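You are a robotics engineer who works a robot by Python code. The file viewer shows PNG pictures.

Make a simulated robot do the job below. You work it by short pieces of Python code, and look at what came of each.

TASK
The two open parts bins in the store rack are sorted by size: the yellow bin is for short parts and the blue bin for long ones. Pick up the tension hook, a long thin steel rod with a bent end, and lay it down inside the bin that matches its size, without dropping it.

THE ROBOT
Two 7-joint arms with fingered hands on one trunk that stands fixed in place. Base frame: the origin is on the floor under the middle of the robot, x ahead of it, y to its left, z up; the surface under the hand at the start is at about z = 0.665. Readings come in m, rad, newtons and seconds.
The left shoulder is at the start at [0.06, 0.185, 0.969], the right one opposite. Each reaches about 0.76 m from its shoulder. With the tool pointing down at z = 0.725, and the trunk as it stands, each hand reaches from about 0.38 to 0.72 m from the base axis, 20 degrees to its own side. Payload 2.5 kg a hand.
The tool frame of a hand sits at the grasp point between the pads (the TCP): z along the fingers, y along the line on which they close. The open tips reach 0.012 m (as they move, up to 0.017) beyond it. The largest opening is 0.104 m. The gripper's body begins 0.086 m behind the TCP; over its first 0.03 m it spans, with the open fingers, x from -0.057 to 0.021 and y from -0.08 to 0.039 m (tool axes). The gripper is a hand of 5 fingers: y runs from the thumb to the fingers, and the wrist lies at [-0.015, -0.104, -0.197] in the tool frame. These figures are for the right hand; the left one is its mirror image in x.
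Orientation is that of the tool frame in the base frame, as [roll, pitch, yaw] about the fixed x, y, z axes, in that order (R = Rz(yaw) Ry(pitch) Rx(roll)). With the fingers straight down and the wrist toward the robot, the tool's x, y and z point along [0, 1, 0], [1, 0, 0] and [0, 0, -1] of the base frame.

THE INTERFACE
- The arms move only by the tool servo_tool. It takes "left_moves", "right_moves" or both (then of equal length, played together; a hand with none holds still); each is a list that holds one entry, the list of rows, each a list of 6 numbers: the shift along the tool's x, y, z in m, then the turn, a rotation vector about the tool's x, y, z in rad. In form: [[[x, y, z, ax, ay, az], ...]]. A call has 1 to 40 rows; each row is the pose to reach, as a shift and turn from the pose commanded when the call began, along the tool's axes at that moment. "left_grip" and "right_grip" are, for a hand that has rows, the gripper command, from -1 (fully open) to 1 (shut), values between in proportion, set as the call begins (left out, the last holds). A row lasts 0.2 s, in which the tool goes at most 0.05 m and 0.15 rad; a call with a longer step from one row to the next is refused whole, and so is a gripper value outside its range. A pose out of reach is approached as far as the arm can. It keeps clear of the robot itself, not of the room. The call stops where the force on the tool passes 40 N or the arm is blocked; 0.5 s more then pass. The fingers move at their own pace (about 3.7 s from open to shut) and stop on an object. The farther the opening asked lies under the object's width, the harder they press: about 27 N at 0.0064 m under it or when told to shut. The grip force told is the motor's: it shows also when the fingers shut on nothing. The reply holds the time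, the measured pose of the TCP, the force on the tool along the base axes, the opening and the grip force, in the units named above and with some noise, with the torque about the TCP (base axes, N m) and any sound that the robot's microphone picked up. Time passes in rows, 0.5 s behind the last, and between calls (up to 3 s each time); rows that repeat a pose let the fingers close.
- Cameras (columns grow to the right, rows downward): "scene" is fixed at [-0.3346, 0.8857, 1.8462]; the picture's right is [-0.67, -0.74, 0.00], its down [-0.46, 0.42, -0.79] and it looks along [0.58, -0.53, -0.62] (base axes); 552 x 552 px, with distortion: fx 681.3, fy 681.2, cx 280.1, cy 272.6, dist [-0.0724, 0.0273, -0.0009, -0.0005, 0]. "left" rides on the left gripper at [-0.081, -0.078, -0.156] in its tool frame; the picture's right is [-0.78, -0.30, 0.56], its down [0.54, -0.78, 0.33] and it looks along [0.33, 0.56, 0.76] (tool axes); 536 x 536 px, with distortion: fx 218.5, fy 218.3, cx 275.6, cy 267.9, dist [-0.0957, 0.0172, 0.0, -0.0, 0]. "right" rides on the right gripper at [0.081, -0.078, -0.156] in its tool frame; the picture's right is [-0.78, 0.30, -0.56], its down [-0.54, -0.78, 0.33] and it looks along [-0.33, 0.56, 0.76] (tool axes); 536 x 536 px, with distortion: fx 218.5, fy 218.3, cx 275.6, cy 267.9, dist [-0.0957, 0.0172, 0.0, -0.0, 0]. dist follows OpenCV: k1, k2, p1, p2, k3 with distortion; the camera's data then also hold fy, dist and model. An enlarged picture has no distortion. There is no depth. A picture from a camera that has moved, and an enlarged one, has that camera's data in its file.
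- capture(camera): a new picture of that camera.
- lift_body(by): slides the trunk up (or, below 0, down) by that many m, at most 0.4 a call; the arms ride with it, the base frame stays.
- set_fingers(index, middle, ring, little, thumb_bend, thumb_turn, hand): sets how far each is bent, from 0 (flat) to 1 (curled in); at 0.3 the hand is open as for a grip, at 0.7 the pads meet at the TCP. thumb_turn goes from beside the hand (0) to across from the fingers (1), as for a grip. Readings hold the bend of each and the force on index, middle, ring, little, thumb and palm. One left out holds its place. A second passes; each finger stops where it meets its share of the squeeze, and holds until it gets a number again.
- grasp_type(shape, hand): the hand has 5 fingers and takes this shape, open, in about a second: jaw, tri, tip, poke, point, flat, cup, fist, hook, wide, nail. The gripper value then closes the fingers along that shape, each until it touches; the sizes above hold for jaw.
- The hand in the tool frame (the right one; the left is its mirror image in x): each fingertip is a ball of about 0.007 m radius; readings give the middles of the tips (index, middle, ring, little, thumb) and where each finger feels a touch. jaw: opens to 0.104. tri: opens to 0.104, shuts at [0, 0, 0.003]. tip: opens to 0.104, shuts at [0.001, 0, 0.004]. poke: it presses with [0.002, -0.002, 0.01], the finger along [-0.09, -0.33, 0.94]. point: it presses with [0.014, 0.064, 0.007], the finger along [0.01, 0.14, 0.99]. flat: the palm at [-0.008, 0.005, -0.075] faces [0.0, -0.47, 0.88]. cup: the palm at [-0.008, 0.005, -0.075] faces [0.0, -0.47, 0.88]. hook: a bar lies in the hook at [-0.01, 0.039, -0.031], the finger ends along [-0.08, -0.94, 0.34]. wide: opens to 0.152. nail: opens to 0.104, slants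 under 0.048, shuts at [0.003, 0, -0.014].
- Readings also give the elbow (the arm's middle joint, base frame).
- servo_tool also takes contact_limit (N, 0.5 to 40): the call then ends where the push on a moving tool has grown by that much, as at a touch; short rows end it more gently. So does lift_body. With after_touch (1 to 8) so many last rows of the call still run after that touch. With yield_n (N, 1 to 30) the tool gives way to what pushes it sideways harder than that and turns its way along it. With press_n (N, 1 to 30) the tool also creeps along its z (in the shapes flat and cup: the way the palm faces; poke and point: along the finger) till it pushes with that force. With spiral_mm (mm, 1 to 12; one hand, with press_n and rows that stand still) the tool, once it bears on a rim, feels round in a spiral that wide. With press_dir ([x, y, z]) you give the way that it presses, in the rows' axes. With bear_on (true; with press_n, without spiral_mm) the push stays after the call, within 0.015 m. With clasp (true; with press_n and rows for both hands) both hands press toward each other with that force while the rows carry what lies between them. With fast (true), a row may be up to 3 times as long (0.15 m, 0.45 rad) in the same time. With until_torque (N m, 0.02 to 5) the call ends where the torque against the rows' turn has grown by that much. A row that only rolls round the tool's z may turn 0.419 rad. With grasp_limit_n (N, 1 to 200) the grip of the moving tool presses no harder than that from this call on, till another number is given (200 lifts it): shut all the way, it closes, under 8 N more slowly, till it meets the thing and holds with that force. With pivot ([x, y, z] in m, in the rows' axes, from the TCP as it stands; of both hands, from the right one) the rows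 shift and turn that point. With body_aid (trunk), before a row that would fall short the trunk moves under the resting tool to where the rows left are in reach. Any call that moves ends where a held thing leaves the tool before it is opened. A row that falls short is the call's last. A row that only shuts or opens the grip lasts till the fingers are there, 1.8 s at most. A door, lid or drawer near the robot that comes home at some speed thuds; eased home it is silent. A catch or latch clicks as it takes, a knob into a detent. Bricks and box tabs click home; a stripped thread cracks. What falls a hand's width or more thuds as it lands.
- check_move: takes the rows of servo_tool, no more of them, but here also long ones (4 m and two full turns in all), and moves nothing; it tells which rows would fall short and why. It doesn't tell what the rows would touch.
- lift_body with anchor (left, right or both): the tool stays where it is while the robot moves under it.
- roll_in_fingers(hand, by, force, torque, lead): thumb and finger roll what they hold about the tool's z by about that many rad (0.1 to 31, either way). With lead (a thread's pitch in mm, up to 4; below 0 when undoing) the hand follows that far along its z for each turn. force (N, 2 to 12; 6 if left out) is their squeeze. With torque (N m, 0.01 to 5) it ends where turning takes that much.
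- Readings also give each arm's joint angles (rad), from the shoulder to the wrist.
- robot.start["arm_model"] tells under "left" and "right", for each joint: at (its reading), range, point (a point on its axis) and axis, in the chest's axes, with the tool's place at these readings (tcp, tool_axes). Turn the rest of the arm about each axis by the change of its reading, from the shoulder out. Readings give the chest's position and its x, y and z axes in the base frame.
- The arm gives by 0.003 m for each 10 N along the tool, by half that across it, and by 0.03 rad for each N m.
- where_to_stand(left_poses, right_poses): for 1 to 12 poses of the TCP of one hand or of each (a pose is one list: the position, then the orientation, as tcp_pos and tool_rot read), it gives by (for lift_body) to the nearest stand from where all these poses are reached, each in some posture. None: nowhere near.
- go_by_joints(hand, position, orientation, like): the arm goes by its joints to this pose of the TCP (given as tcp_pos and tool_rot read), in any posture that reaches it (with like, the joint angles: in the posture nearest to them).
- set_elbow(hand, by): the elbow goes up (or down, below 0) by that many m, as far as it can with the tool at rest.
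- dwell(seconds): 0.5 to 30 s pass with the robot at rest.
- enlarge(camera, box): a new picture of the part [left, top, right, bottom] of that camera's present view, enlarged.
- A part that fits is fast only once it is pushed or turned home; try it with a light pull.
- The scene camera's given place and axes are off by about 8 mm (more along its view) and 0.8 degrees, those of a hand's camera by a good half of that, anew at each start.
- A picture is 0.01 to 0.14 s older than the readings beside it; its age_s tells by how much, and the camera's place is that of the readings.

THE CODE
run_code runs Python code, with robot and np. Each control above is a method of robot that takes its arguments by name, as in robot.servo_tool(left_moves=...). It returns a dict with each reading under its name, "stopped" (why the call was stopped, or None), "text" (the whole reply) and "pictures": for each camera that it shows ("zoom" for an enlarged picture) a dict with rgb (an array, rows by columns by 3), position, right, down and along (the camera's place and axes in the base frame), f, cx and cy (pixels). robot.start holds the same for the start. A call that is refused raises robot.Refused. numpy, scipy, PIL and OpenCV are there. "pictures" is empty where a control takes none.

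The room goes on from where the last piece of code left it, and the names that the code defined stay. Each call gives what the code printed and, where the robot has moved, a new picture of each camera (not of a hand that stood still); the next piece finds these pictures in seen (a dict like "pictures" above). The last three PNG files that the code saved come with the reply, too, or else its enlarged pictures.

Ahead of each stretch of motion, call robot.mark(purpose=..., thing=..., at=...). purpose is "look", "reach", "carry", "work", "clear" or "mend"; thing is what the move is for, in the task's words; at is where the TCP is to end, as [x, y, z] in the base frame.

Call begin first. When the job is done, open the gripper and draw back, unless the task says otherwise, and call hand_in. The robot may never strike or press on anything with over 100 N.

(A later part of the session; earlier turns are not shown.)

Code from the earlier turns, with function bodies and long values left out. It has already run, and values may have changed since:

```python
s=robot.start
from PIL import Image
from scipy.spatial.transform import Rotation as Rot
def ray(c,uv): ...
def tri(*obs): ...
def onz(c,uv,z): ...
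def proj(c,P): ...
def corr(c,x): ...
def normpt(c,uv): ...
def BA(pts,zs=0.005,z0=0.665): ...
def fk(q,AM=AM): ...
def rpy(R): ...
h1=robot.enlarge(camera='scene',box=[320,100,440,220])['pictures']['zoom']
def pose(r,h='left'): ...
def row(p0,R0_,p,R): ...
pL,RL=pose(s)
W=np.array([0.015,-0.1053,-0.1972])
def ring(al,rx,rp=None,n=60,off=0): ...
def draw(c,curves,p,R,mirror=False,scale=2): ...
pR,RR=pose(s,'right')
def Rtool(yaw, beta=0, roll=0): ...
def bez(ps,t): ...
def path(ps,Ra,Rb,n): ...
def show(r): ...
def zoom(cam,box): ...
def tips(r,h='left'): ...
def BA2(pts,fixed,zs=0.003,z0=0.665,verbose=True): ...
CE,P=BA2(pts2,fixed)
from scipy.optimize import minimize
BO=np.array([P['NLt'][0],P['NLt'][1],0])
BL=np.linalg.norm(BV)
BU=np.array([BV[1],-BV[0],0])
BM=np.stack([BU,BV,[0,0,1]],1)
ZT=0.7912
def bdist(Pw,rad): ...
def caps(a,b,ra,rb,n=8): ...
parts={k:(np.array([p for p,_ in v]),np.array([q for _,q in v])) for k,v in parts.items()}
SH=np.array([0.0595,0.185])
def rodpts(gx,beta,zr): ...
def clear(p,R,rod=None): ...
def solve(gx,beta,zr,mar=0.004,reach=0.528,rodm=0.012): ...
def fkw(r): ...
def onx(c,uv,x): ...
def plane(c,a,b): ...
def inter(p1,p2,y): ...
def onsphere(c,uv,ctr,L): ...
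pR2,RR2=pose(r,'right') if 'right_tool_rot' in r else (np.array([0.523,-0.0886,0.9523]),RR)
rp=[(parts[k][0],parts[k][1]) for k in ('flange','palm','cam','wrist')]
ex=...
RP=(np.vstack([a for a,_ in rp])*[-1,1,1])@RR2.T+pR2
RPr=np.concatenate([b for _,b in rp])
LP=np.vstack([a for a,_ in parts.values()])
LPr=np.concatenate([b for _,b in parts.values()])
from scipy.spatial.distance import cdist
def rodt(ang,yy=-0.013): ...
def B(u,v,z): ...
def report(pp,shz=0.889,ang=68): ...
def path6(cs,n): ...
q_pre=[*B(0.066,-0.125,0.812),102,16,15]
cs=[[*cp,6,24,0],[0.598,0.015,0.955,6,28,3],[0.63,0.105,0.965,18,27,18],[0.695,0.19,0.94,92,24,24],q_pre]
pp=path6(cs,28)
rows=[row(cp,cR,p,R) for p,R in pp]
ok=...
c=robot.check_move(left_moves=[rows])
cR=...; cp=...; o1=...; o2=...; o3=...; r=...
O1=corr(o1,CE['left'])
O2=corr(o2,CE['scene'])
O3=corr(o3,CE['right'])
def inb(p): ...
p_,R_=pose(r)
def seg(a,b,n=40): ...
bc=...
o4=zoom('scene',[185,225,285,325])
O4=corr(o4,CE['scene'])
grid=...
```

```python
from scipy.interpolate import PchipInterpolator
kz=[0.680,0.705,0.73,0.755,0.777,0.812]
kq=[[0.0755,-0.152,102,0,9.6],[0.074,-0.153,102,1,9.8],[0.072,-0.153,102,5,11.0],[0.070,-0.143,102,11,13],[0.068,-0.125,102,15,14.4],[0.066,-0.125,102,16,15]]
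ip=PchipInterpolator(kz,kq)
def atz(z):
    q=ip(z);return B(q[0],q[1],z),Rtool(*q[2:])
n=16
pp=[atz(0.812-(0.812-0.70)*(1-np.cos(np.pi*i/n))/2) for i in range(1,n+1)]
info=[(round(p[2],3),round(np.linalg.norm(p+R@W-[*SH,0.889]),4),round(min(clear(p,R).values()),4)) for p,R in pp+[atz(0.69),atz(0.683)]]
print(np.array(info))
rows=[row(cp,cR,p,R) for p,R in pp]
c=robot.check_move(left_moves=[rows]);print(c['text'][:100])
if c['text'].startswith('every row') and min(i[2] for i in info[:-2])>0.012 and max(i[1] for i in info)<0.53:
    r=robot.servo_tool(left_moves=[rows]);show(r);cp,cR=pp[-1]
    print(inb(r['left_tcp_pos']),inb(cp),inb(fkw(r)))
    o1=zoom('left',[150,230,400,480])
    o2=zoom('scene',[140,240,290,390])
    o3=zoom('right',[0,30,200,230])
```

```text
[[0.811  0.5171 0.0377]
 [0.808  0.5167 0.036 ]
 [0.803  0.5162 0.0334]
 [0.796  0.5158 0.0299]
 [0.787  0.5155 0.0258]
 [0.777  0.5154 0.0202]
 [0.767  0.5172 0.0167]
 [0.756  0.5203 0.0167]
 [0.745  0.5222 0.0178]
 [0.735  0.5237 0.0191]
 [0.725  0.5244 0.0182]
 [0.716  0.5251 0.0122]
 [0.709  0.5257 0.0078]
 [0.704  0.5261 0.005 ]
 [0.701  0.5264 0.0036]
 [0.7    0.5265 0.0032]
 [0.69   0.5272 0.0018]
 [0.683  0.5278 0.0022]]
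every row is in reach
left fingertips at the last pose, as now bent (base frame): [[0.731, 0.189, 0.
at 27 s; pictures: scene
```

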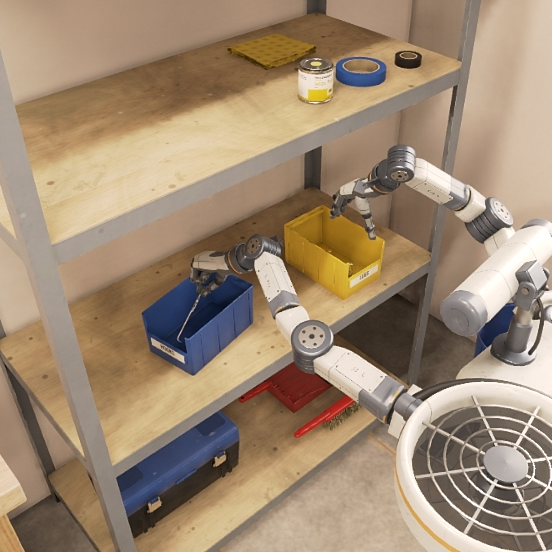

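```python
secs=[(0.052,0.036,0.036,0),(0.064,0.035,0.034,0),(0.075,0.033,0.029,0),(0.085,0.031,0.024,0),(0.098,0.029,0.018,0),(0.112,0.033,0.018,-0.002),(0.126,0.036,0.016,-0.001)]
cols=[(255,0,0),(0,255,0),(0,255,255),(255,255,0),(255,0,255),(255,255,255),(255,128,0)]
curves=[(ring(a,rx,rp_,off=o),c) for (a,rx,rp_,o),c in zip(secs,cols)]
Image.fromarray(draw(O4,curves,p_,R_)).save('a.png')
Image.fromarray(draw(corr(h1,CE['scene']),curves,pR,RR,True)).save('b.png')
Image.fromarray(draw(corr(s['pictures']['left'],CE['left']),curves,pL,RL)).save('c.png')
```

```text
at 27 s; pictures: a.png, b.png, c.png
```

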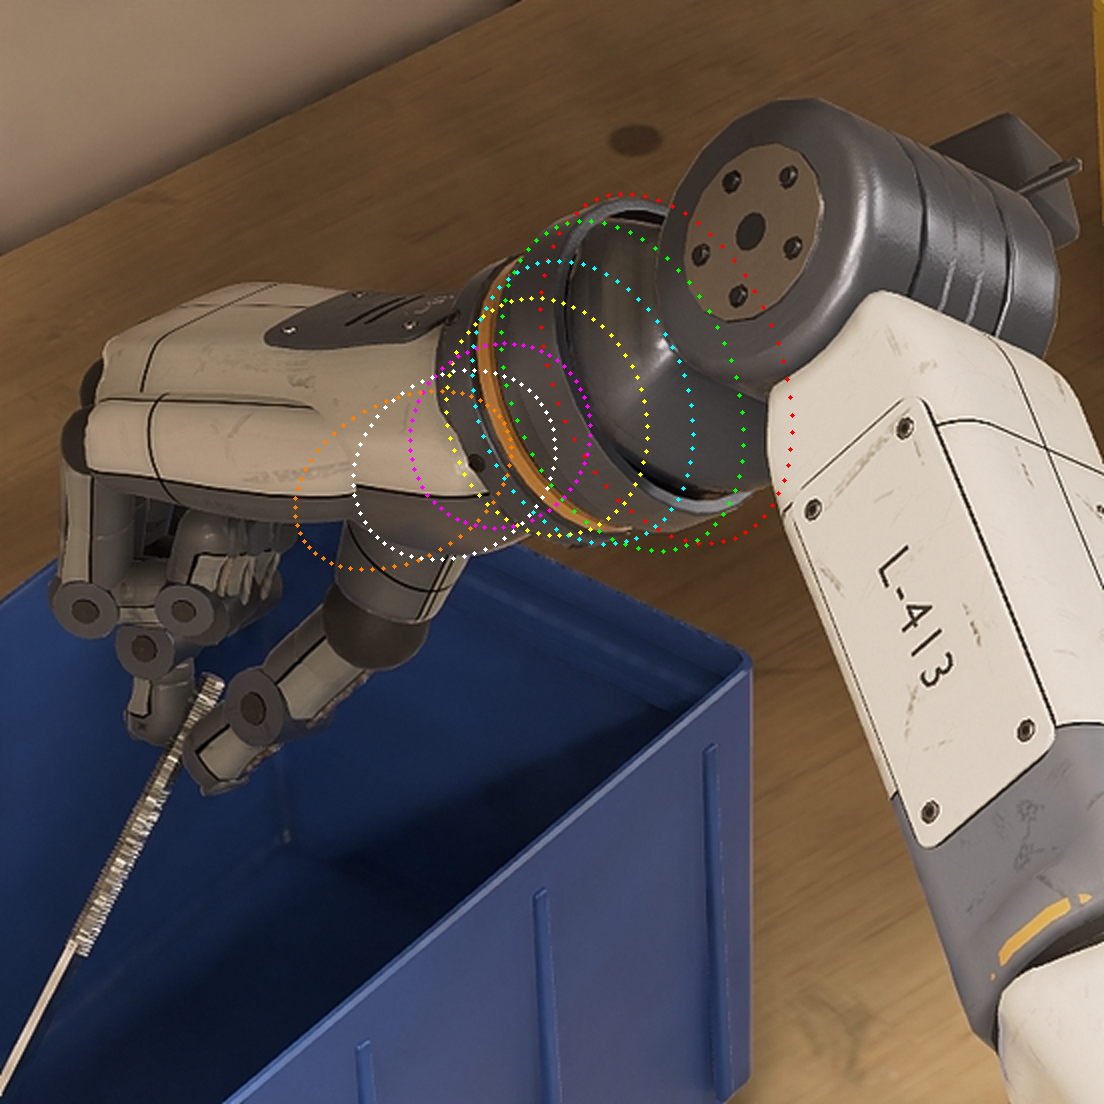

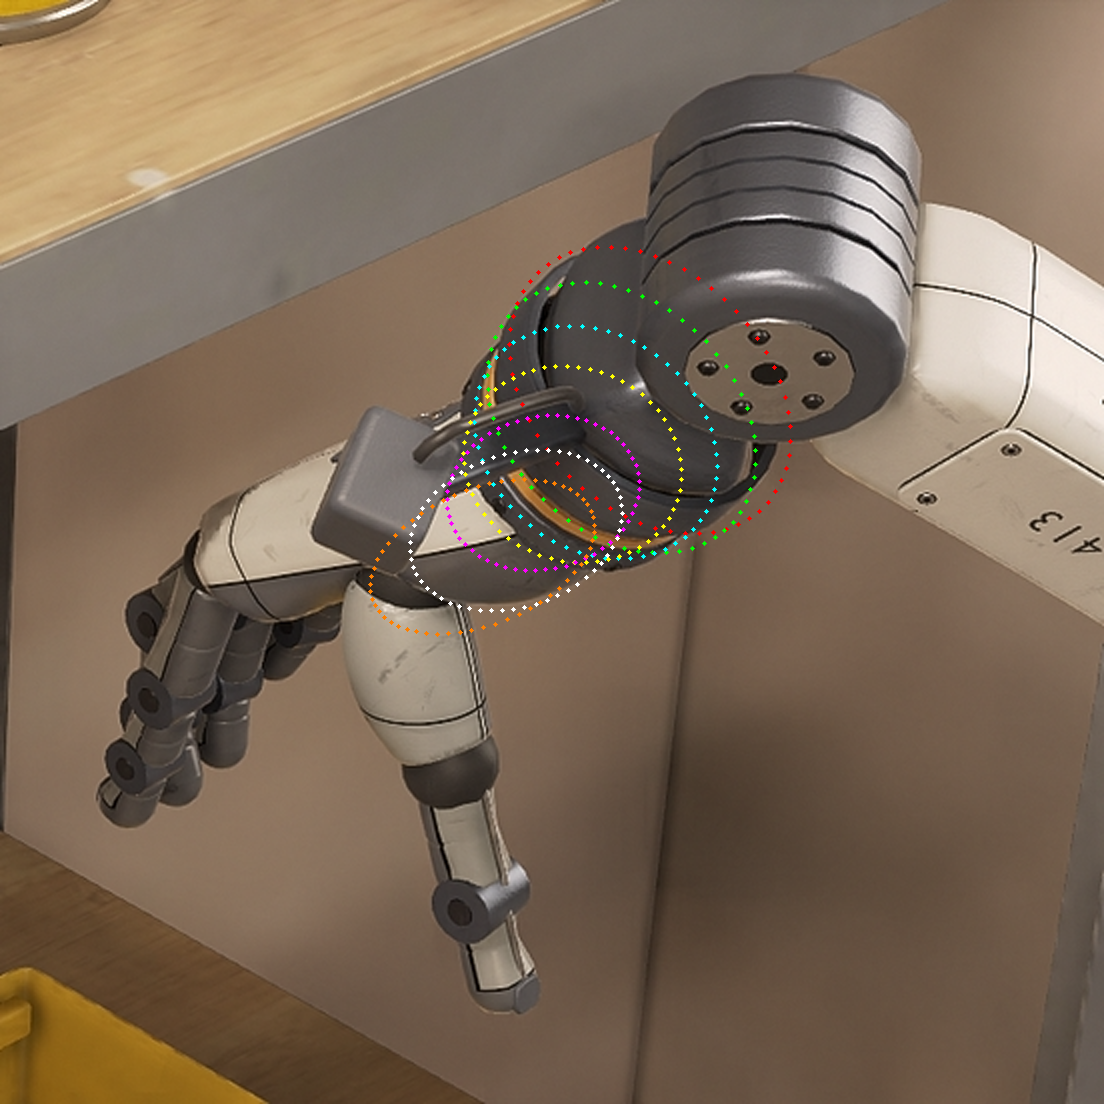

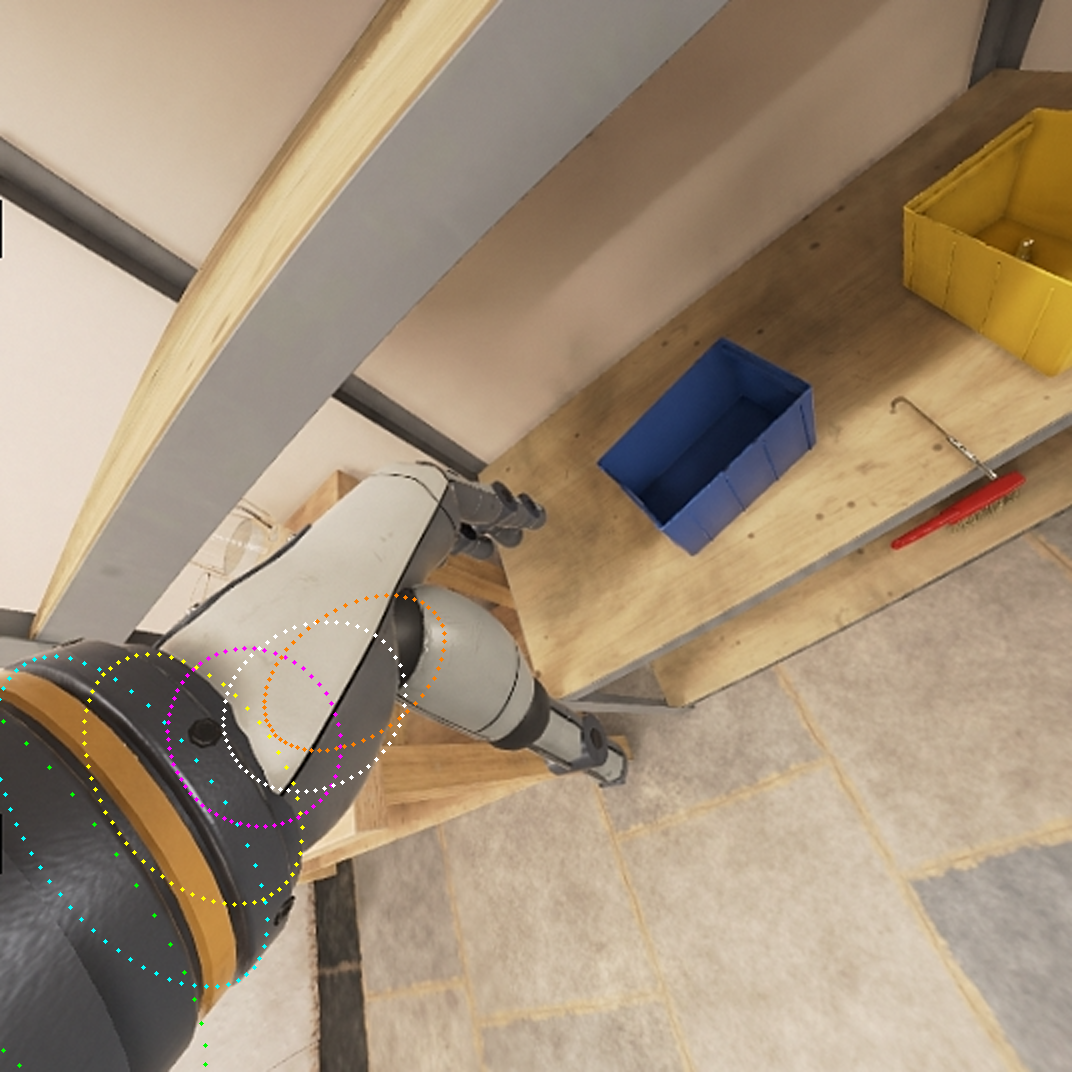

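```python
al=[0.085,0.09,0.098,0.105,0.112,0.126];RX=[.031,.03,.031,.032,.032,.033];RPp=[.028,.023,.022,.021,.019,.014]
nk=np.vstack([ring(a,np.interp(a,al,RX)-0.003,np.interp(a,al,RPp)-0.003,n=60) for a in np.arange(0.085,0.127,0.002)])
parts['neck']=(nk,np.full(len(nk),0.003))
pm=sum([caps([0.015+dx*0.8,-0.030,-0.097],[0.018+dx,0.022,-0.072],0.014,0.014) for dx in (-0.025,-0.012,0,0.012,0.025)],[])
parts['palm']=(np.array([a for a,_ in pm]),np.array([b for _,b in pm]))
def farend(p,R,sl=-0.07):
    o=p+R@[-.001,0,0.0035];dz=(0.674-o[2])/0.132
    a,b=R[2,0],R[2,2];c=dz-sl*R[2,1]
    t=np.arctan2(b,a)+np.arccos(np.clip(c/np.hypot(a,b),-1,1))
    return o+0.132*(R@[np.cos(t),sl,np.sin(t)]),np.degrees(t)
def solve2(ylo,blo,mar=0.003,reach=0.529):
    best=None
    def un(x): return BO+BM@x[:3],Rtool(*(x[3:]*300))
    def con(x):
        p,R=un(x);c=clear(p,R);Q=(farend(p,R)[0]-BO)@BM
        return np.r_[[v-(mar if k in('neck','flange') else 0.008) for k,v in c.items()],reach-np.linalg.norm(p+R@W-[*SH,0.889]),-Q[1]-0.016,0.125-Q[0]]*100
    for yaw in (max(ylo,80),95,102):
        sol=minimize(lambda x:x[2]*10,[0.06,-0.15,0.72,yaw/300,0,8/300],constraints={'type':'ineq','fun':con},method='SLSQP',bounds=[(0.035,0.1),(-0.2,-0.05),(0.67,0.8),(ylo/300,120/300),(blo/300,.1),(-.05,.07)],options={'maxiter':200})
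        if con(sol.x).min()>-0.03 and (best is None or sol.fun<best.fun): best=sol
    x=best.x;print(x[:3].round(4),(x[3:]*300).round(1),inb(farend(*un(x))[0]),{k:float(round(v,4)) for k,v in clear(*un(x)).items()})
    return x
for a in ((102,0),(102,-20),(90,-20),(60,-30)): solve2(*a)
```

```text
[ 0.059  -0.1447  0.7024] [102.    0.    3.4] [ 0.0511 -0.016   0.674 ] {'flange': 0.0281, 'palm': 0.0086, 'thumb': 0.012, 'fing': 0.0363, 'cam': 0.0529, 'wrist': 0.0677, 'neck': 0.003}
[ 0.0607 -0.1446  0.7021] [102.   -3.    3.3] [ 0.0527 -0.016   0.674 ] {'flange': 0.0254, 'palm': 0.0101, 'thumb': 0.0138, 'fing': 0.0345, 'cam': 0.056, 'wrist': 0.0657, 'neck': 0.003}
[ 0.0615 -0.1439  0.7006] [90.   0.7  4.4] [ 0.0809 -0.016   0.674 ] {'flange': 0.021, 'palm': 0.0085, 'thumb': 0.0144, 'fing': 0.0352, 'cam': 0.0571, 'wrist': 0.0624, 'neck': 0.003}
[ 0.0621 -0.1424  0.7005] [86.2  2.3  4.7] [ 0.09  -0.016  0.674] {'flange': 0.02, 'palm': 0.008, 'thumb': 0.015, 'fing': 0.0356, 'cam': 0.0579, 'wrist': 0.0615, 'neck': 0.003}
at 27 s; pictures: none, as the robot has not moved
```

```python
def farend2(p,R,sl=-0.07):
    o=p+R@[-.001,0,0.0035];dz=(0.674-o[2])/0.132
    a,b=R[2,0],R[2,2];c=dz-sl*R[2,1]
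    t=np.arctan2(b,a)-np.arccos(np.clip(c/np.hypot(a,b),-1,1))
    return o+0.132*(R@[np.cos(t),sl,np.sin(t)]),np.degrees(t)
def solve3(vhi,mar=0.003,reach=0.529):
    best=None
    def un(x): return BO+BM@x[:3],Rtool(*(x[3:]*300))
    def con(x):
        p,R=un(x);c=clear(p,R);Q=(farend2(p,R)[0]-BO)@BM
        return np.r_[[v-(mar if k in('neck','flange') else 0.008) for k,v in c.items()],reach-np.linalg.norm(p+R@W-[*SH,0.889]),Q[0]-0.025,0.125-Q[0]]*100
    for yaw,be in ((102,0),(102,-20),(90,-30),(110,-35)):
        sol=minimize(lambda x:x[2]*10,[0.06,vhi-0.005,0.72,yaw/300,be/300,8/300],constraints={'type':'ineq','fun':con},method='SLSQP',bounds=[(0.035,0.11),(-0.2,vhi),(0.681,0.8),(60/300,130/300),(-45/300,.1),(-.05,.09)],options={'maxiter':200})
        if con(sol.x).min()>-0.03 and (best is None or sol.fun<best.fun): best=sol
    x=best.x;print(x[:3].round(4),(x[3:]*300).round(1),inb(farend2(*un(x))[0]),{k:float(round(v,4)) for k,v in clear(*un(x)).items()})
for v in (-0.075,-0.05,-0.025): solve3(v)
solve2(90,-10,0.002,0.5305)
```

```text
[ 0.0764 -0.075   0.6946] [91.   5.7  6. ] [ 0.0446 -0.203   0.674 ] {'flange': 0.0102, 'palm': 0.0191, 'thumb': 0.0275, 'fing': 0.0204, 'cam': 0.0375, 'wrist': 0.0516, 'neck': 0.003}
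[ 0.0762 -0.0611  0.6939] [91.3  7.2  5.4] [ 0.0449 -0.1891  0.674 ] {'flange': 0.0104, 'palm': 0.0193, 'thumb': 0.0274, 'fing': 0.008, 'cam': 0.0349, 'wrist': 0.0516, 'neck': 0.003}
[ 0.0795 -0.0607  0.6939] [91.   7.5  6.4] [ 0.0479 -0.1887  0.674 ] {'flange': 0.0083, 'palm': 0.0209, 'thumb': 0.03, 'fing': 0.008, 'cam': 0.0329, 'wrist': 0.0497, 'neck': 0.003}
[ 0.0821 -0.1437  0.699 ] [90.   0.4 10.3] [ 0.1039 -0.016   0.674 ] {'flange': 0.0062, 'palm': 0.0194, 'thumb': 0.031, 'fing': 0.0181, 'cam': 0.0443, 'wrist': 0.048, 'neck': 0.002}
at 27 s; pictures: none, as the robot has not moved
```

```python
kz=[0.690,0.70,0.722,0.752,0.777,0.812]
kq=[[0.0675,-0.1455,92,0,6.3],[0.0675,-0.1455,92,0,6.3],[0.0675,-0.147,93,3,8.0],[0.067,-0.141,96,10,11.5],[0.0665,-0.125,99,15,14],[0.066,-0.125,102,16,15]]
ip=PchipInterpolator(kz,kq)
n=15
pp=[atz(0.812-(0.812-0.720)*(1-np.cos(np.pi*i/n))/2) for i in range(1,n+1)]
info=[(round(p[2],3),round(np.linalg.norm(p+R@W-[*SH,0.889]),4),round(min(clear(p,R).values()),4),*inb(farend(p,R)[0])[:2],round(farend(p,R)[1])) for p,R in pp+[atz(0.71),atz(0.70)]]
print(np.array(info))
rows=[row(cp,cR,p,R) for p,R in pp]
c=robot.check_move(left_moves=[rows]);print(c['text'][:100])
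if c['text'].startswith('every row') and min(i[2] for i in info[:-2])>0.01 and max(i[1] for i in info)<0.5305:
    robot.mark(purpose='carry',thing='tension hook',at=[round(float(v),3) for v in atz(0.70)[0]])
    r=robot.servo_tool(left_moves=[rows]);show(r);cp,cR=pp[-1]
    print(inb(r['left_tcp_pos']),inb(cp),inb(fkw(r)))
    o1=zoom('left',[130,240,400,510])
    o2=zoom('scene',[140,240,290,390])
    o3=zoom('right',[0,30,200,230])
```

```text
[[  0.811    0.5169   0.0377   0.0922  -0.125  106.    ]
 [  0.808    0.5163   0.036    0.0922  -0.1251 106.    ]
 [  0.803    0.5153   0.0335   0.0912  -0.0915  91.    ]
 [  0.797    0.5141   0.0299   0.0899  -0.0724  82.    ]
 [  0.789    0.5128   0.0258   0.0885  -0.057   74.    ]
 [  0.78     0.5117   0.0206   0.0873  -0.044   67.    ]
 [  0.771    0.5114   0.0158   0.0862  -0.0353  60.    ]
 [  0.761    0.5132   0.0137   0.0852  -0.0343  52.    ]
 [  0.752    0.5153   0.014    0.0845  -0.0333  44.    ]
 [  0.743    0.5173   0.0149   0.0842  -0.0304  37.    ]
 [  0.735    0.5195   0.016    0.0841  -0.0283  31.    ]
 [  0.729    0.5215   0.0167   0.0841  -0.0265  27.    ]
 [  0.724    0.5229   0.0172   0.084   -0.025   24.    ]
 [  0.721    0.5237   0.0167   0.0839  -0.024   22.    ]
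 [  0.72     0.5239   0.0162   0.0839  -0.0236  21.    ]
 [  0.71     0.5268   0.0094   0.0837  -0.0199  15.    ]
 [  0.7      0.5284   0.0019   0.0833  -0.0171   9.    ]]
every row is in reach
left fingertips at the last pose, as now bent (base frame): [[0.723, 0.192, 0.
stopped None
time_s 30.1
left_tcp_pos [0.7145, 0.1936, 0.7203]
left_tool_rot [3.006, -0.045, 1.632]
left_ft_force [0.0, 0.6, 0.4]
left_wrist_torque [0.01, 0.01, 0.04]
left_width 0.0024
left_grasp_force 6.8
left_bend [0.69, 1.0, 1.0, 1.0, 0.69, 1.0]
left_finger forces [6.2, 0.0, 0.0, 0.0, 6.2, 0.0]
left_fingertips [[-0.0009, 0.0071, 0.0037], [0.0088, -0.0021, -0.0588], [0.0255, -0.0042, -0.0648], [0.0368, -0.0065, -0.0713], [-0.0014, -0.0091, 0.0031]]
left_joint angles [1.517, 0.234, -1.216, 0.478, 0.958, -0.941, 0.339]
left_elbow [0.3259, 0.228, 0.8781]
chest position [-0.0002, -0.0003, 0.889]
right_tcp_pos [0.5231, -0.0887, 0.9522]
left_touch [[-0.0012, 0.0016, 0.0041], None, None, None, [-0.0012, -0.0025, 0.0028]]
left joints allow a turn about the tool's z of [0.175, -0.349]
[ 0.0676 -0.1464  0.7203] [ 0.0675 -0.147   0.72  ] [ 0.0678 -0.1464  0.7216]
at 30 s; pictures: scene, left, 091_zoom.png, 092_zoom.png, 093_zoom.png
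```

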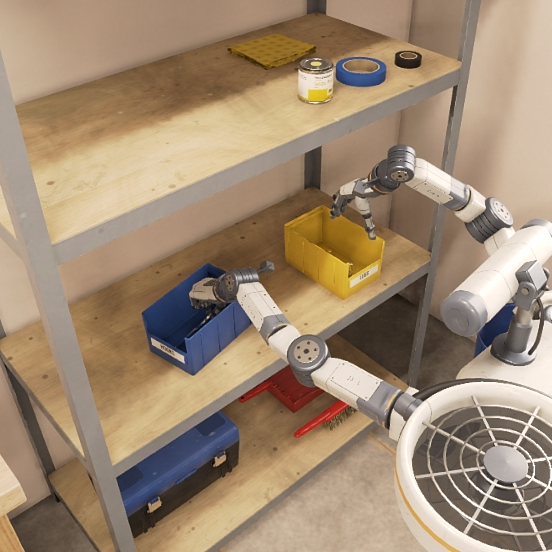

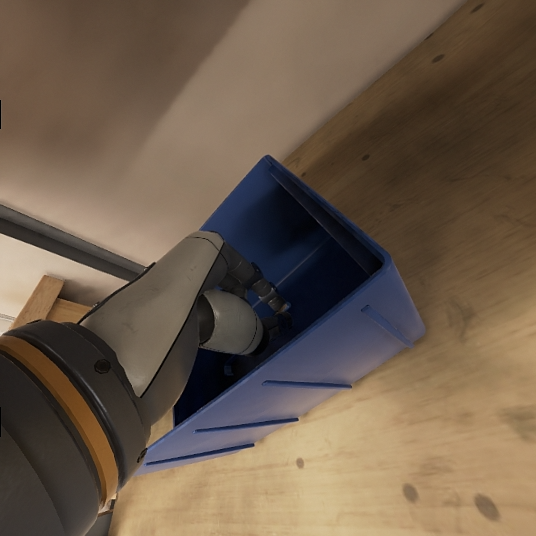

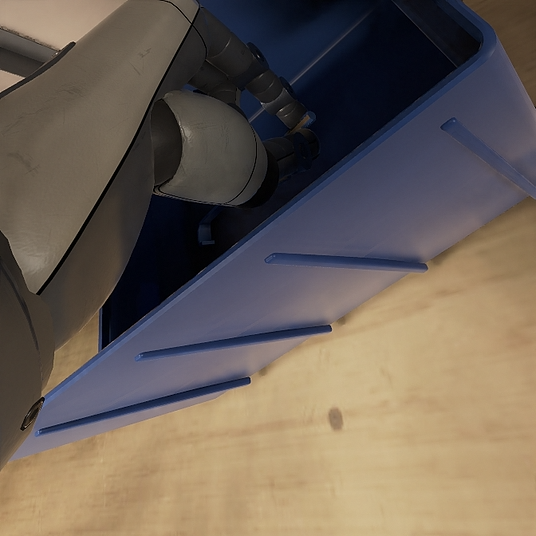

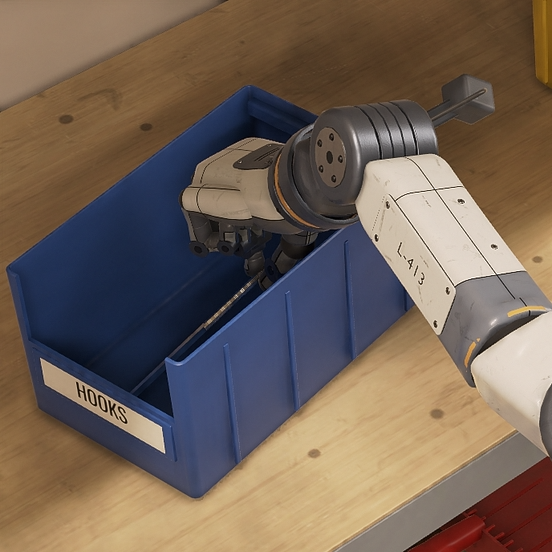

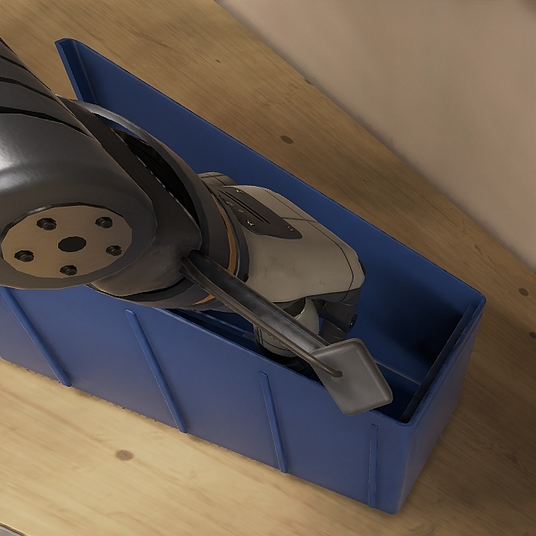

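```python
zs=[0.717,0.713,0.709,0.706,0.7035,0.7015,0.700,0.699,0.698]
pp=[]
for z in zs:
    p,R=atz(z);pp.append((p+BU*0.0015*(0.72-z)/0.022,R))
print(np.array([(round(p[2],3),round(np.linalg.norm(p+R@W-[*SH,0.889]),4),round(min(clear(p,R).values()),4)) for p,R in pp]))
rows=[row(cp,cR,p,R) for p,R in pp]
c=robot.check_move(left_moves=[rows]);print(c['text'][:100])
if c['text'].startswith('every row'):
    r=robot.servo_tool(left_moves=[rows],contact_limit=2.0);show(r);cp,cR=pp[-1]
    print(inb(r['left_tcp_pos']),inb(cp),inb(fkw(r)))
    o1=zoom('left',[100,240,340,480])
    o2=zoom('scene',[140,240,290,390])
    o3=zoom('right',[0,30,200,230])
```

```text
[[0.717  0.525  0.0144]
 [0.713  0.5264 0.0117]
 [0.709  0.5278 0.0091]
 [0.706  0.5287 0.007 ]
 [0.704  0.5292 0.0052]
 [0.702  0.5296 0.0037]
 [0.7    0.5297 0.0025]
 [0.699  0.5298 0.0017]
 [0.698  0.5299 0.001 ]]
every row is in reach
left fingertips at the last pose, as now bent (base frame): [[0.723, 0.194, 0.
stopped None
time_s 32.2
left_tcp_pos [0.7159, 0.194, 0.6981]
left_tool_rot [3.028, -0.004, 1.609]
left_ft_force [-0.4, 0.3, 0.1]
left_wrist_torque [0.01, -0.02, 0.0]
left_width 0.0024
left_grasp_force 6.8
left_bend [0.69, 1.0, 1.0, 1.0, 0.69, 1.0]
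left_finger forces [6.1, 0.0, 0.1, 0.0, 6.2, 0.0]
left_fingertips [[-0.0009, 0.0071, 0.0037], [0.0088, -0.0021, -0.0588], [0.0255, -0.0042, -0.0648], [0.0368, -0.0065, -0.0713], [-0.0014, -0.0091, 0.0031]]
left_joint angles [1.501, 0.171, -1.154, 0.298, 1.035, -0.869, 0.182]
left_elbow [0.3295, 0.2116, 0.8807]
chest position [-0.0002, -0.0003, 0.889]
right_tcp_pos [0.5231, -0.0887, 0.9522]
left_touch [[-0.0009, 0.0023, 0.0043], None, None, None, [-0.0007, -0.003, 0.0026]]
left joints allow a turn about the tool's z of [0.0, -0.175]
[ 0.069  -0.1463  0.6981] [ 0.069  -0.1455  0.698 ] [ 0.0697 -0.1456  0.6993]
at 32 s; pictures: scene, left, 097_zoom.png, 098_zoom.png, 099_zoom.png
```

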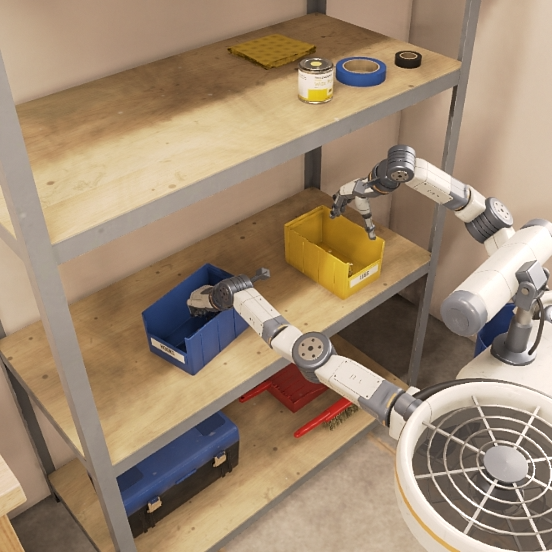

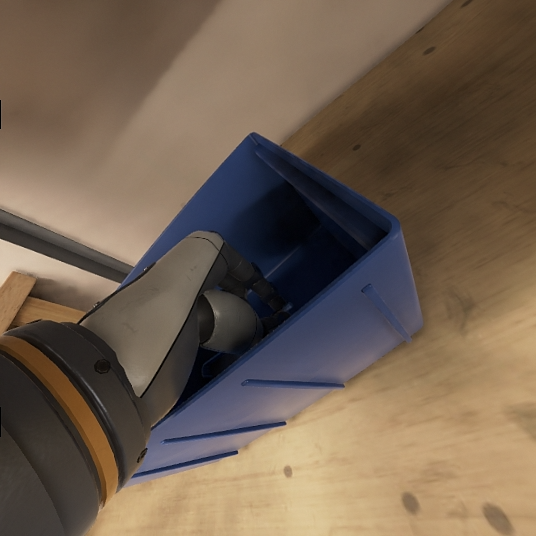

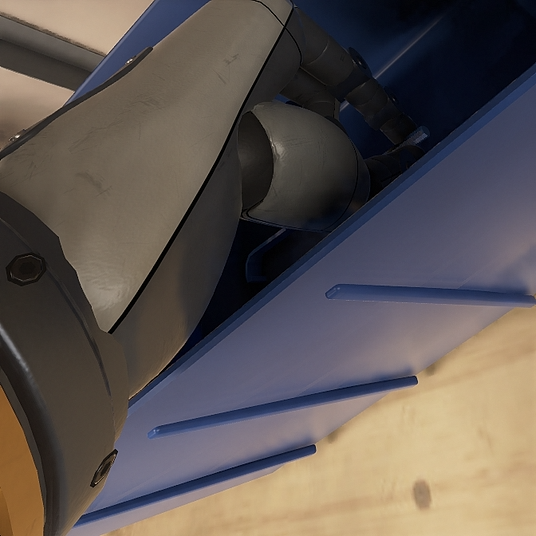

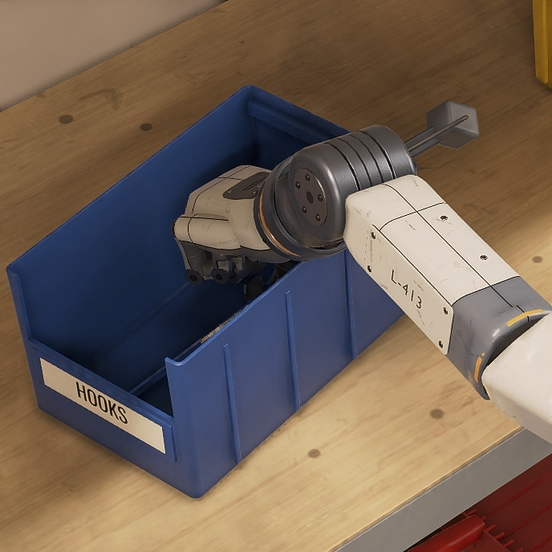

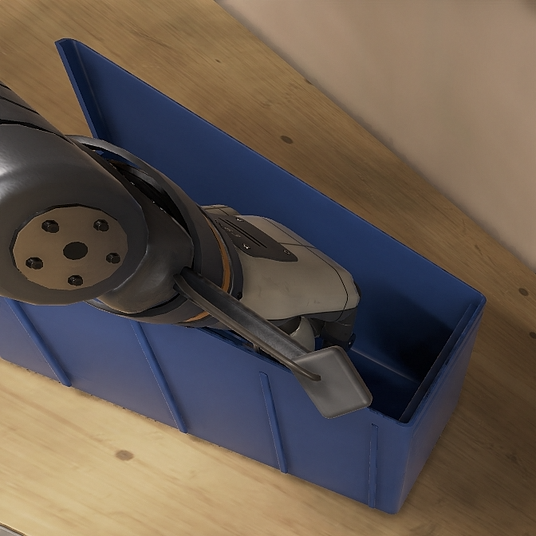

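```python
robot.mark(purpose='clear',thing='tension hook',at=[0.54,0.24,0.88])
r=robot.servo_tool(left_moves=[[[0,0,0,0,0,0]]],left_grip=0.7);show(r);print([l for l in r['text'].split('\n') if 'sound' in l.lower() or 'thud' in l.lower()])
o1=zoom('left',[180,260,340,420])
o2=zoom('scene',[140,240,290,390])
Image.fromarray((255*(o1['rgb']/255.)**0.55).astype('uint8')).save('a.png')
Image.fromarray((255*(o2['rgb']/255.)**0.7).astype('uint8')).save('b.png')
```

```text
stopped None
time_s 33.5
left_tcp_pos [0.7159, 0.1942, 0.6985]
left_tool_rot [3.027, -0.002, 1.609]
left_ft_force [-0.8, -0.4, 0.6]
left_wrist_torque [0.02, 0.01, 0.0]
left_width 0.0152
left_grasp_force 0.0
left_bend [0.63, 0.94, 0.96, 0.98, 0.64, 1.0]
left_finger forces [0.0, 0.0, 0.1, 0.0, 0.1, 0.0]
left_fingertips [[0.0006, 0.0154, 0.004], [0.0078, -0.0028, -0.0478], [0.0257, -0.0074, -0.056], [0.0368, -0.0076, -0.0635], [0.0003, -0.0146, 0.0027]]
left_joint angles [1.501, 0.171, -1.154, 0.298, 1.035, -0.869, 0.183]
left_elbow [0.3295, 0.2116, 0.8807]
chest position [-0.0002, -0.0002, 0.889]
right_tcp_pos [0.5231, -0.0886, 0.9522]
left_mean force [0.1, 0.1, -0.2]
right_mean force [-0.26, -0.02, 0.1]
left joints allow a turn about the tool's z of [0.0, -0.175]
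[]
at 34 s; pictures: scene, left, a.png, b.png
```

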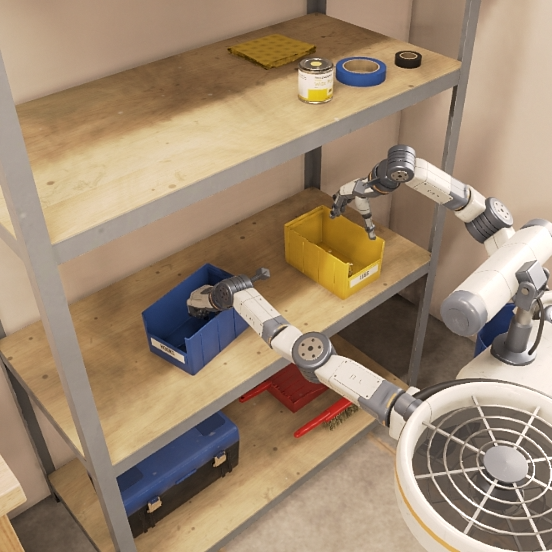

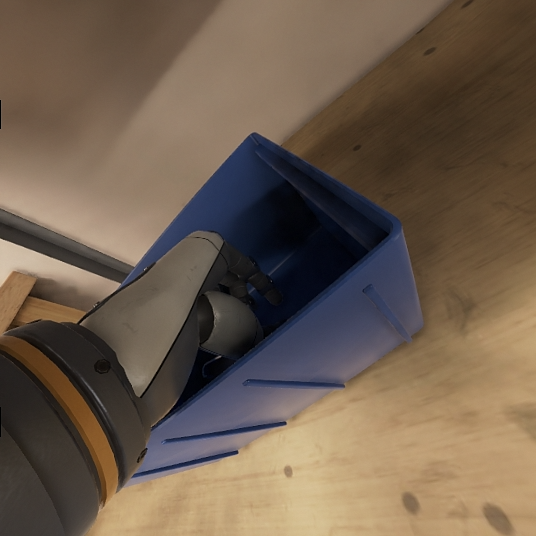

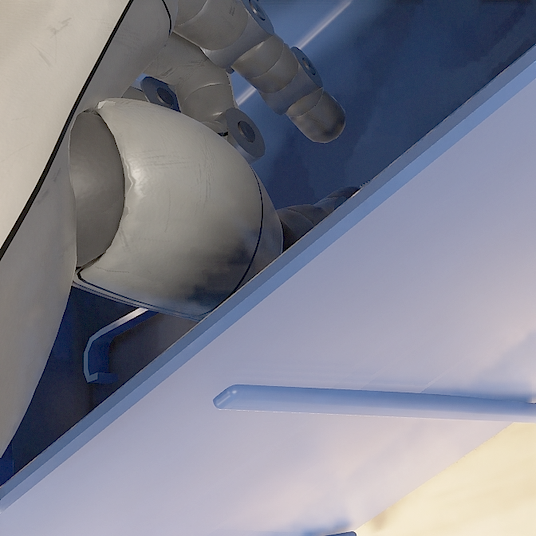

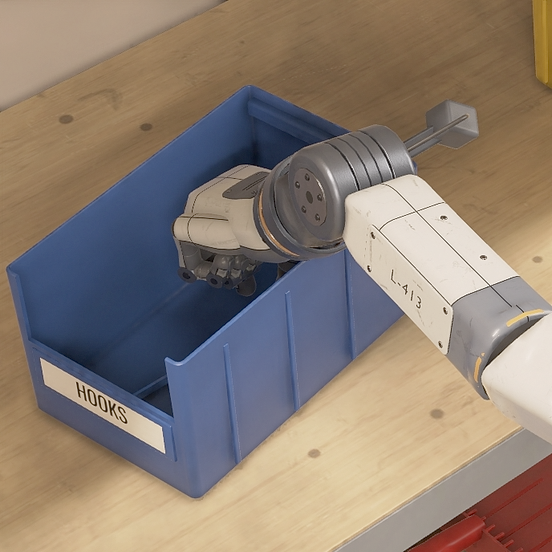

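```python
q0=[*cp,92,0,6.3];q1=[*B(0.052,-0.14,0.845),92,0,16]
pp=path6([q0,[*B(0.072,-0.145,0.76),92,0,10],[*B(0.070,-0.144,0.82),92,0,16],q1],12)
pp2=path6([q1,[0.64,0.22,0.89,91,0,14],[0.53,0.24,0.89,90,0,6]],16)
info=np.array([(round(p[2],3),round(np.linalg.norm(p+R@W-[*SH,0.889]),4),round(min(clear(p,R).values()),4),(cdist(LP@R.T+p,RP)-LPr[:,None]-RPr[None]).min().round(3),((LP@R.T+p)[:,2]+LPr).max().round(3)) for p,R in pp+pp2]);print(info)
rows=[row(cp,cR,p,R) for p,R in pp]
c=robot.check_move(left_moves=[rows+[row(cp,cR,p,R) for p,R in pp2]]);print(c['text'][:100])
if c['text'].startswith('every row') and info[:,2].min()>=0.001 and info[:,1].max()<0.5305 and info[:,3].min()>0.03 and info[:,4].max()<1.16:
    robot.mark(purpose='clear',thing='tension hook',at=[0.53,0.24,0.89])
    r=robot.servo_tool(left_moves=[rows]);cp,cR=pp[-1]
    o1=zoom('left',[220,290,400,470])
    Image.fromarray((255*(o1['rgb']/255.)**0.6).astype('uint8')).save('a.png')
    if not r['stopped']:
        r=robot.servo_tool(left_moves=[[row(cp,cR,p,R) for p,R in pp2]],left_grip=-1);cp,cR=pp2[-1]
    show(r)
    o2=zoom('scene',[130,245,270,385])
    Image.fromarray((255*(o2['rgb']/255.)**0.7).astype('uint8')).save('b.png')
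    o3=zoom('right',[0,30,200,230])
    Image.fromarray((255*(o3['rgb']/255.)**0.7).astype('uint8')).save('c.png')
```

```text
[[0.701  0.5294 0.0033 0.178  0.933 ]
 [0.71   0.5279 0.0104 0.175  0.941 ]
 [0.725  0.5254 0.0203 0.17   0.954 ]
 [0.744  0.5221 0.0196 0.164  0.969 ]
 [0.764  0.5182 0.0197 0.16   0.986 ]
 [0.785  0.5139 0.028  0.156  1.003 ]
 [0.804  0.5096 0.035  0.153  1.018 ]
 [0.82   0.5055 0.0403 0.151  1.031 ]
 [0.832  0.502  0.0437 0.15   1.041 ]
 [0.84   0.4992 0.0463 0.15   1.048 ]
 [0.844  0.4974 0.0478 0.15   1.052 ]
 [0.845  0.4968 0.0483 0.15   1.054 ]
 [0.846  0.496  0.0484 0.151  1.055 ]
 [0.848  0.4939 0.0489 0.152  1.057 ]
 [0.852  0.4902 0.0499 0.155  1.062 ]
 [0.857  0.4852 0.0521 0.156  1.068 ]
 [0.863  0.4789 0.0556 0.149  1.074 ]
 [0.868  0.4713 0.061  0.142  1.082 ]
 [0.874  0.4627 0.0675 0.135  1.089 ]
 [0.879  0.4533 0.0759 0.129  1.096 ]
 [0.883  0.4435 0.0834 0.124  1.103 ]
 [0.886  0.4336 0.0888 0.121  1.109 ]
 [0.888  0.4242 0.0954 0.119  1.113 ]
 [0.889  0.4156 0.1025 0.119  1.117 ]
 [0.89   0.4084 0.1093 0.12   1.12  ]
 [0.89   0.4029 0.1148 0.121  1.122 ]
 [0.89   0.3995 0.1184 0.122  1.123 ]
 [0.89   0.3983 0.1197 0.122  1.123 ]]
every row is in reach
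left fingertips at the last pose, as now bent (base frame): [[0.545, 0.24, 0.8
stopped None
time_s 40.0
left_tcp_pos [0.5288, 0.2385, 0.8907]
left_tool_rot [3.033, 0.002, 1.571]
left_ft_force [-1.5, -0.3, -0.7]
left_wrist_torque [0.02, 0.01, -0.02]
left_width 0.099
left_grasp_force 0.1
left_bend [0.3, 0.93, 0.95, 0.96, 0.33, 0.97]
left_finger forces [0.0, 0.0, 0.1, 0.0, 0.0, 0.0]
left_fingertips [[0.0, 0.0591, 0.0019], [0.0079, -0.0034, -0.047], [0.0257, -0.0074, -0.056], [0.037, -0.0086, -0.0618], [-0.0009, -0.0591, 0.002]]
left_joint angles [1.726, 0.906, -1.08, 1.599, 1.216, -1.578, 0.604]
left_elbow [0.2407, 0.3889, 0.9246]
chest position [-0.0002, -0.0002, 0.8888]
right_tcp_pos [0.5231, -0.0886, 0.9522]
left joints allow a turn about the tool's z of [1.571, -1.92]
at 40 s; pictures: scene, left, a.png, b.png, c.png
```

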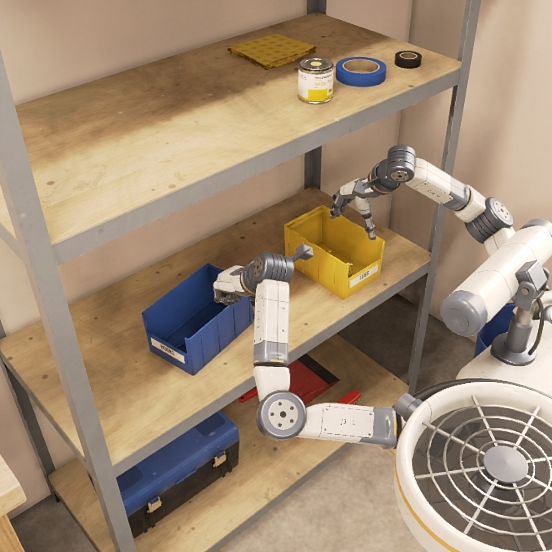

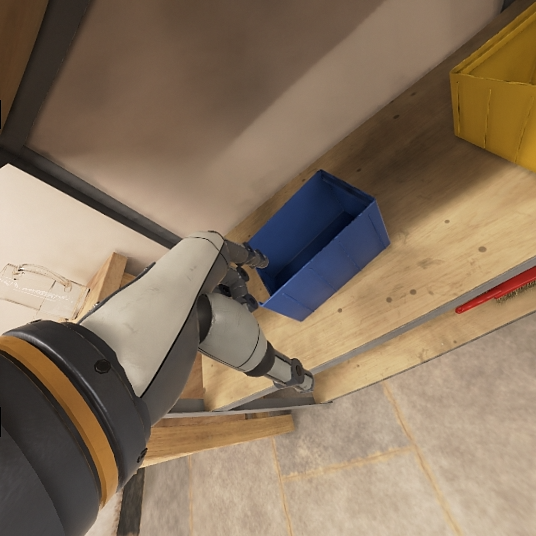

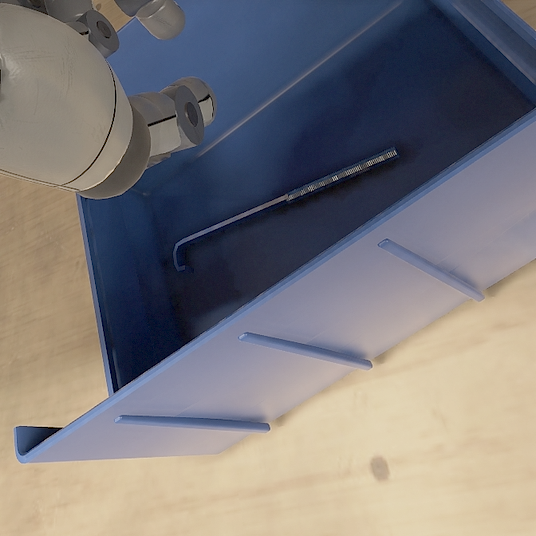

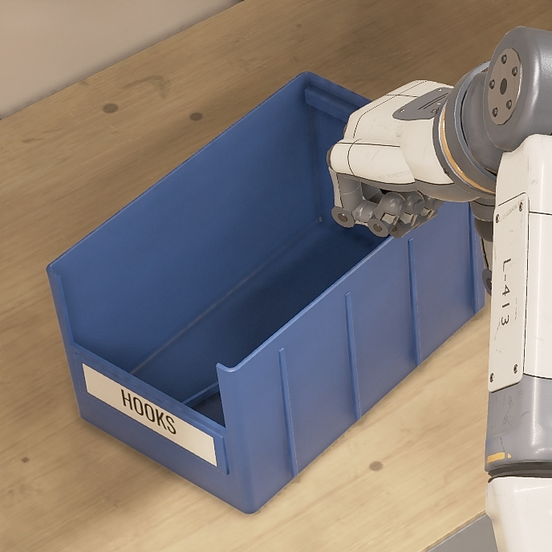

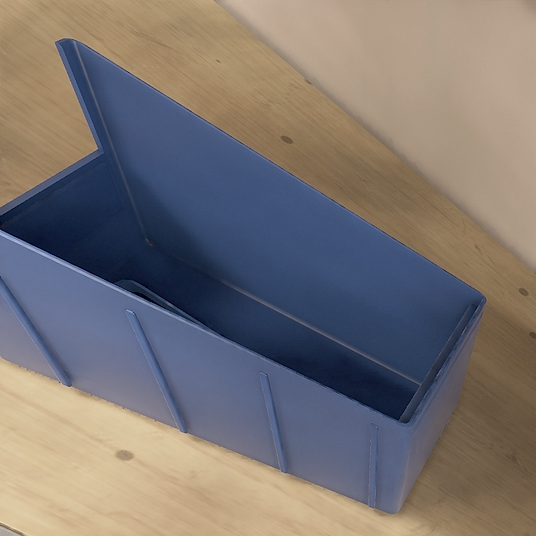

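Request:
hand_in()

```text
Handed in.
```

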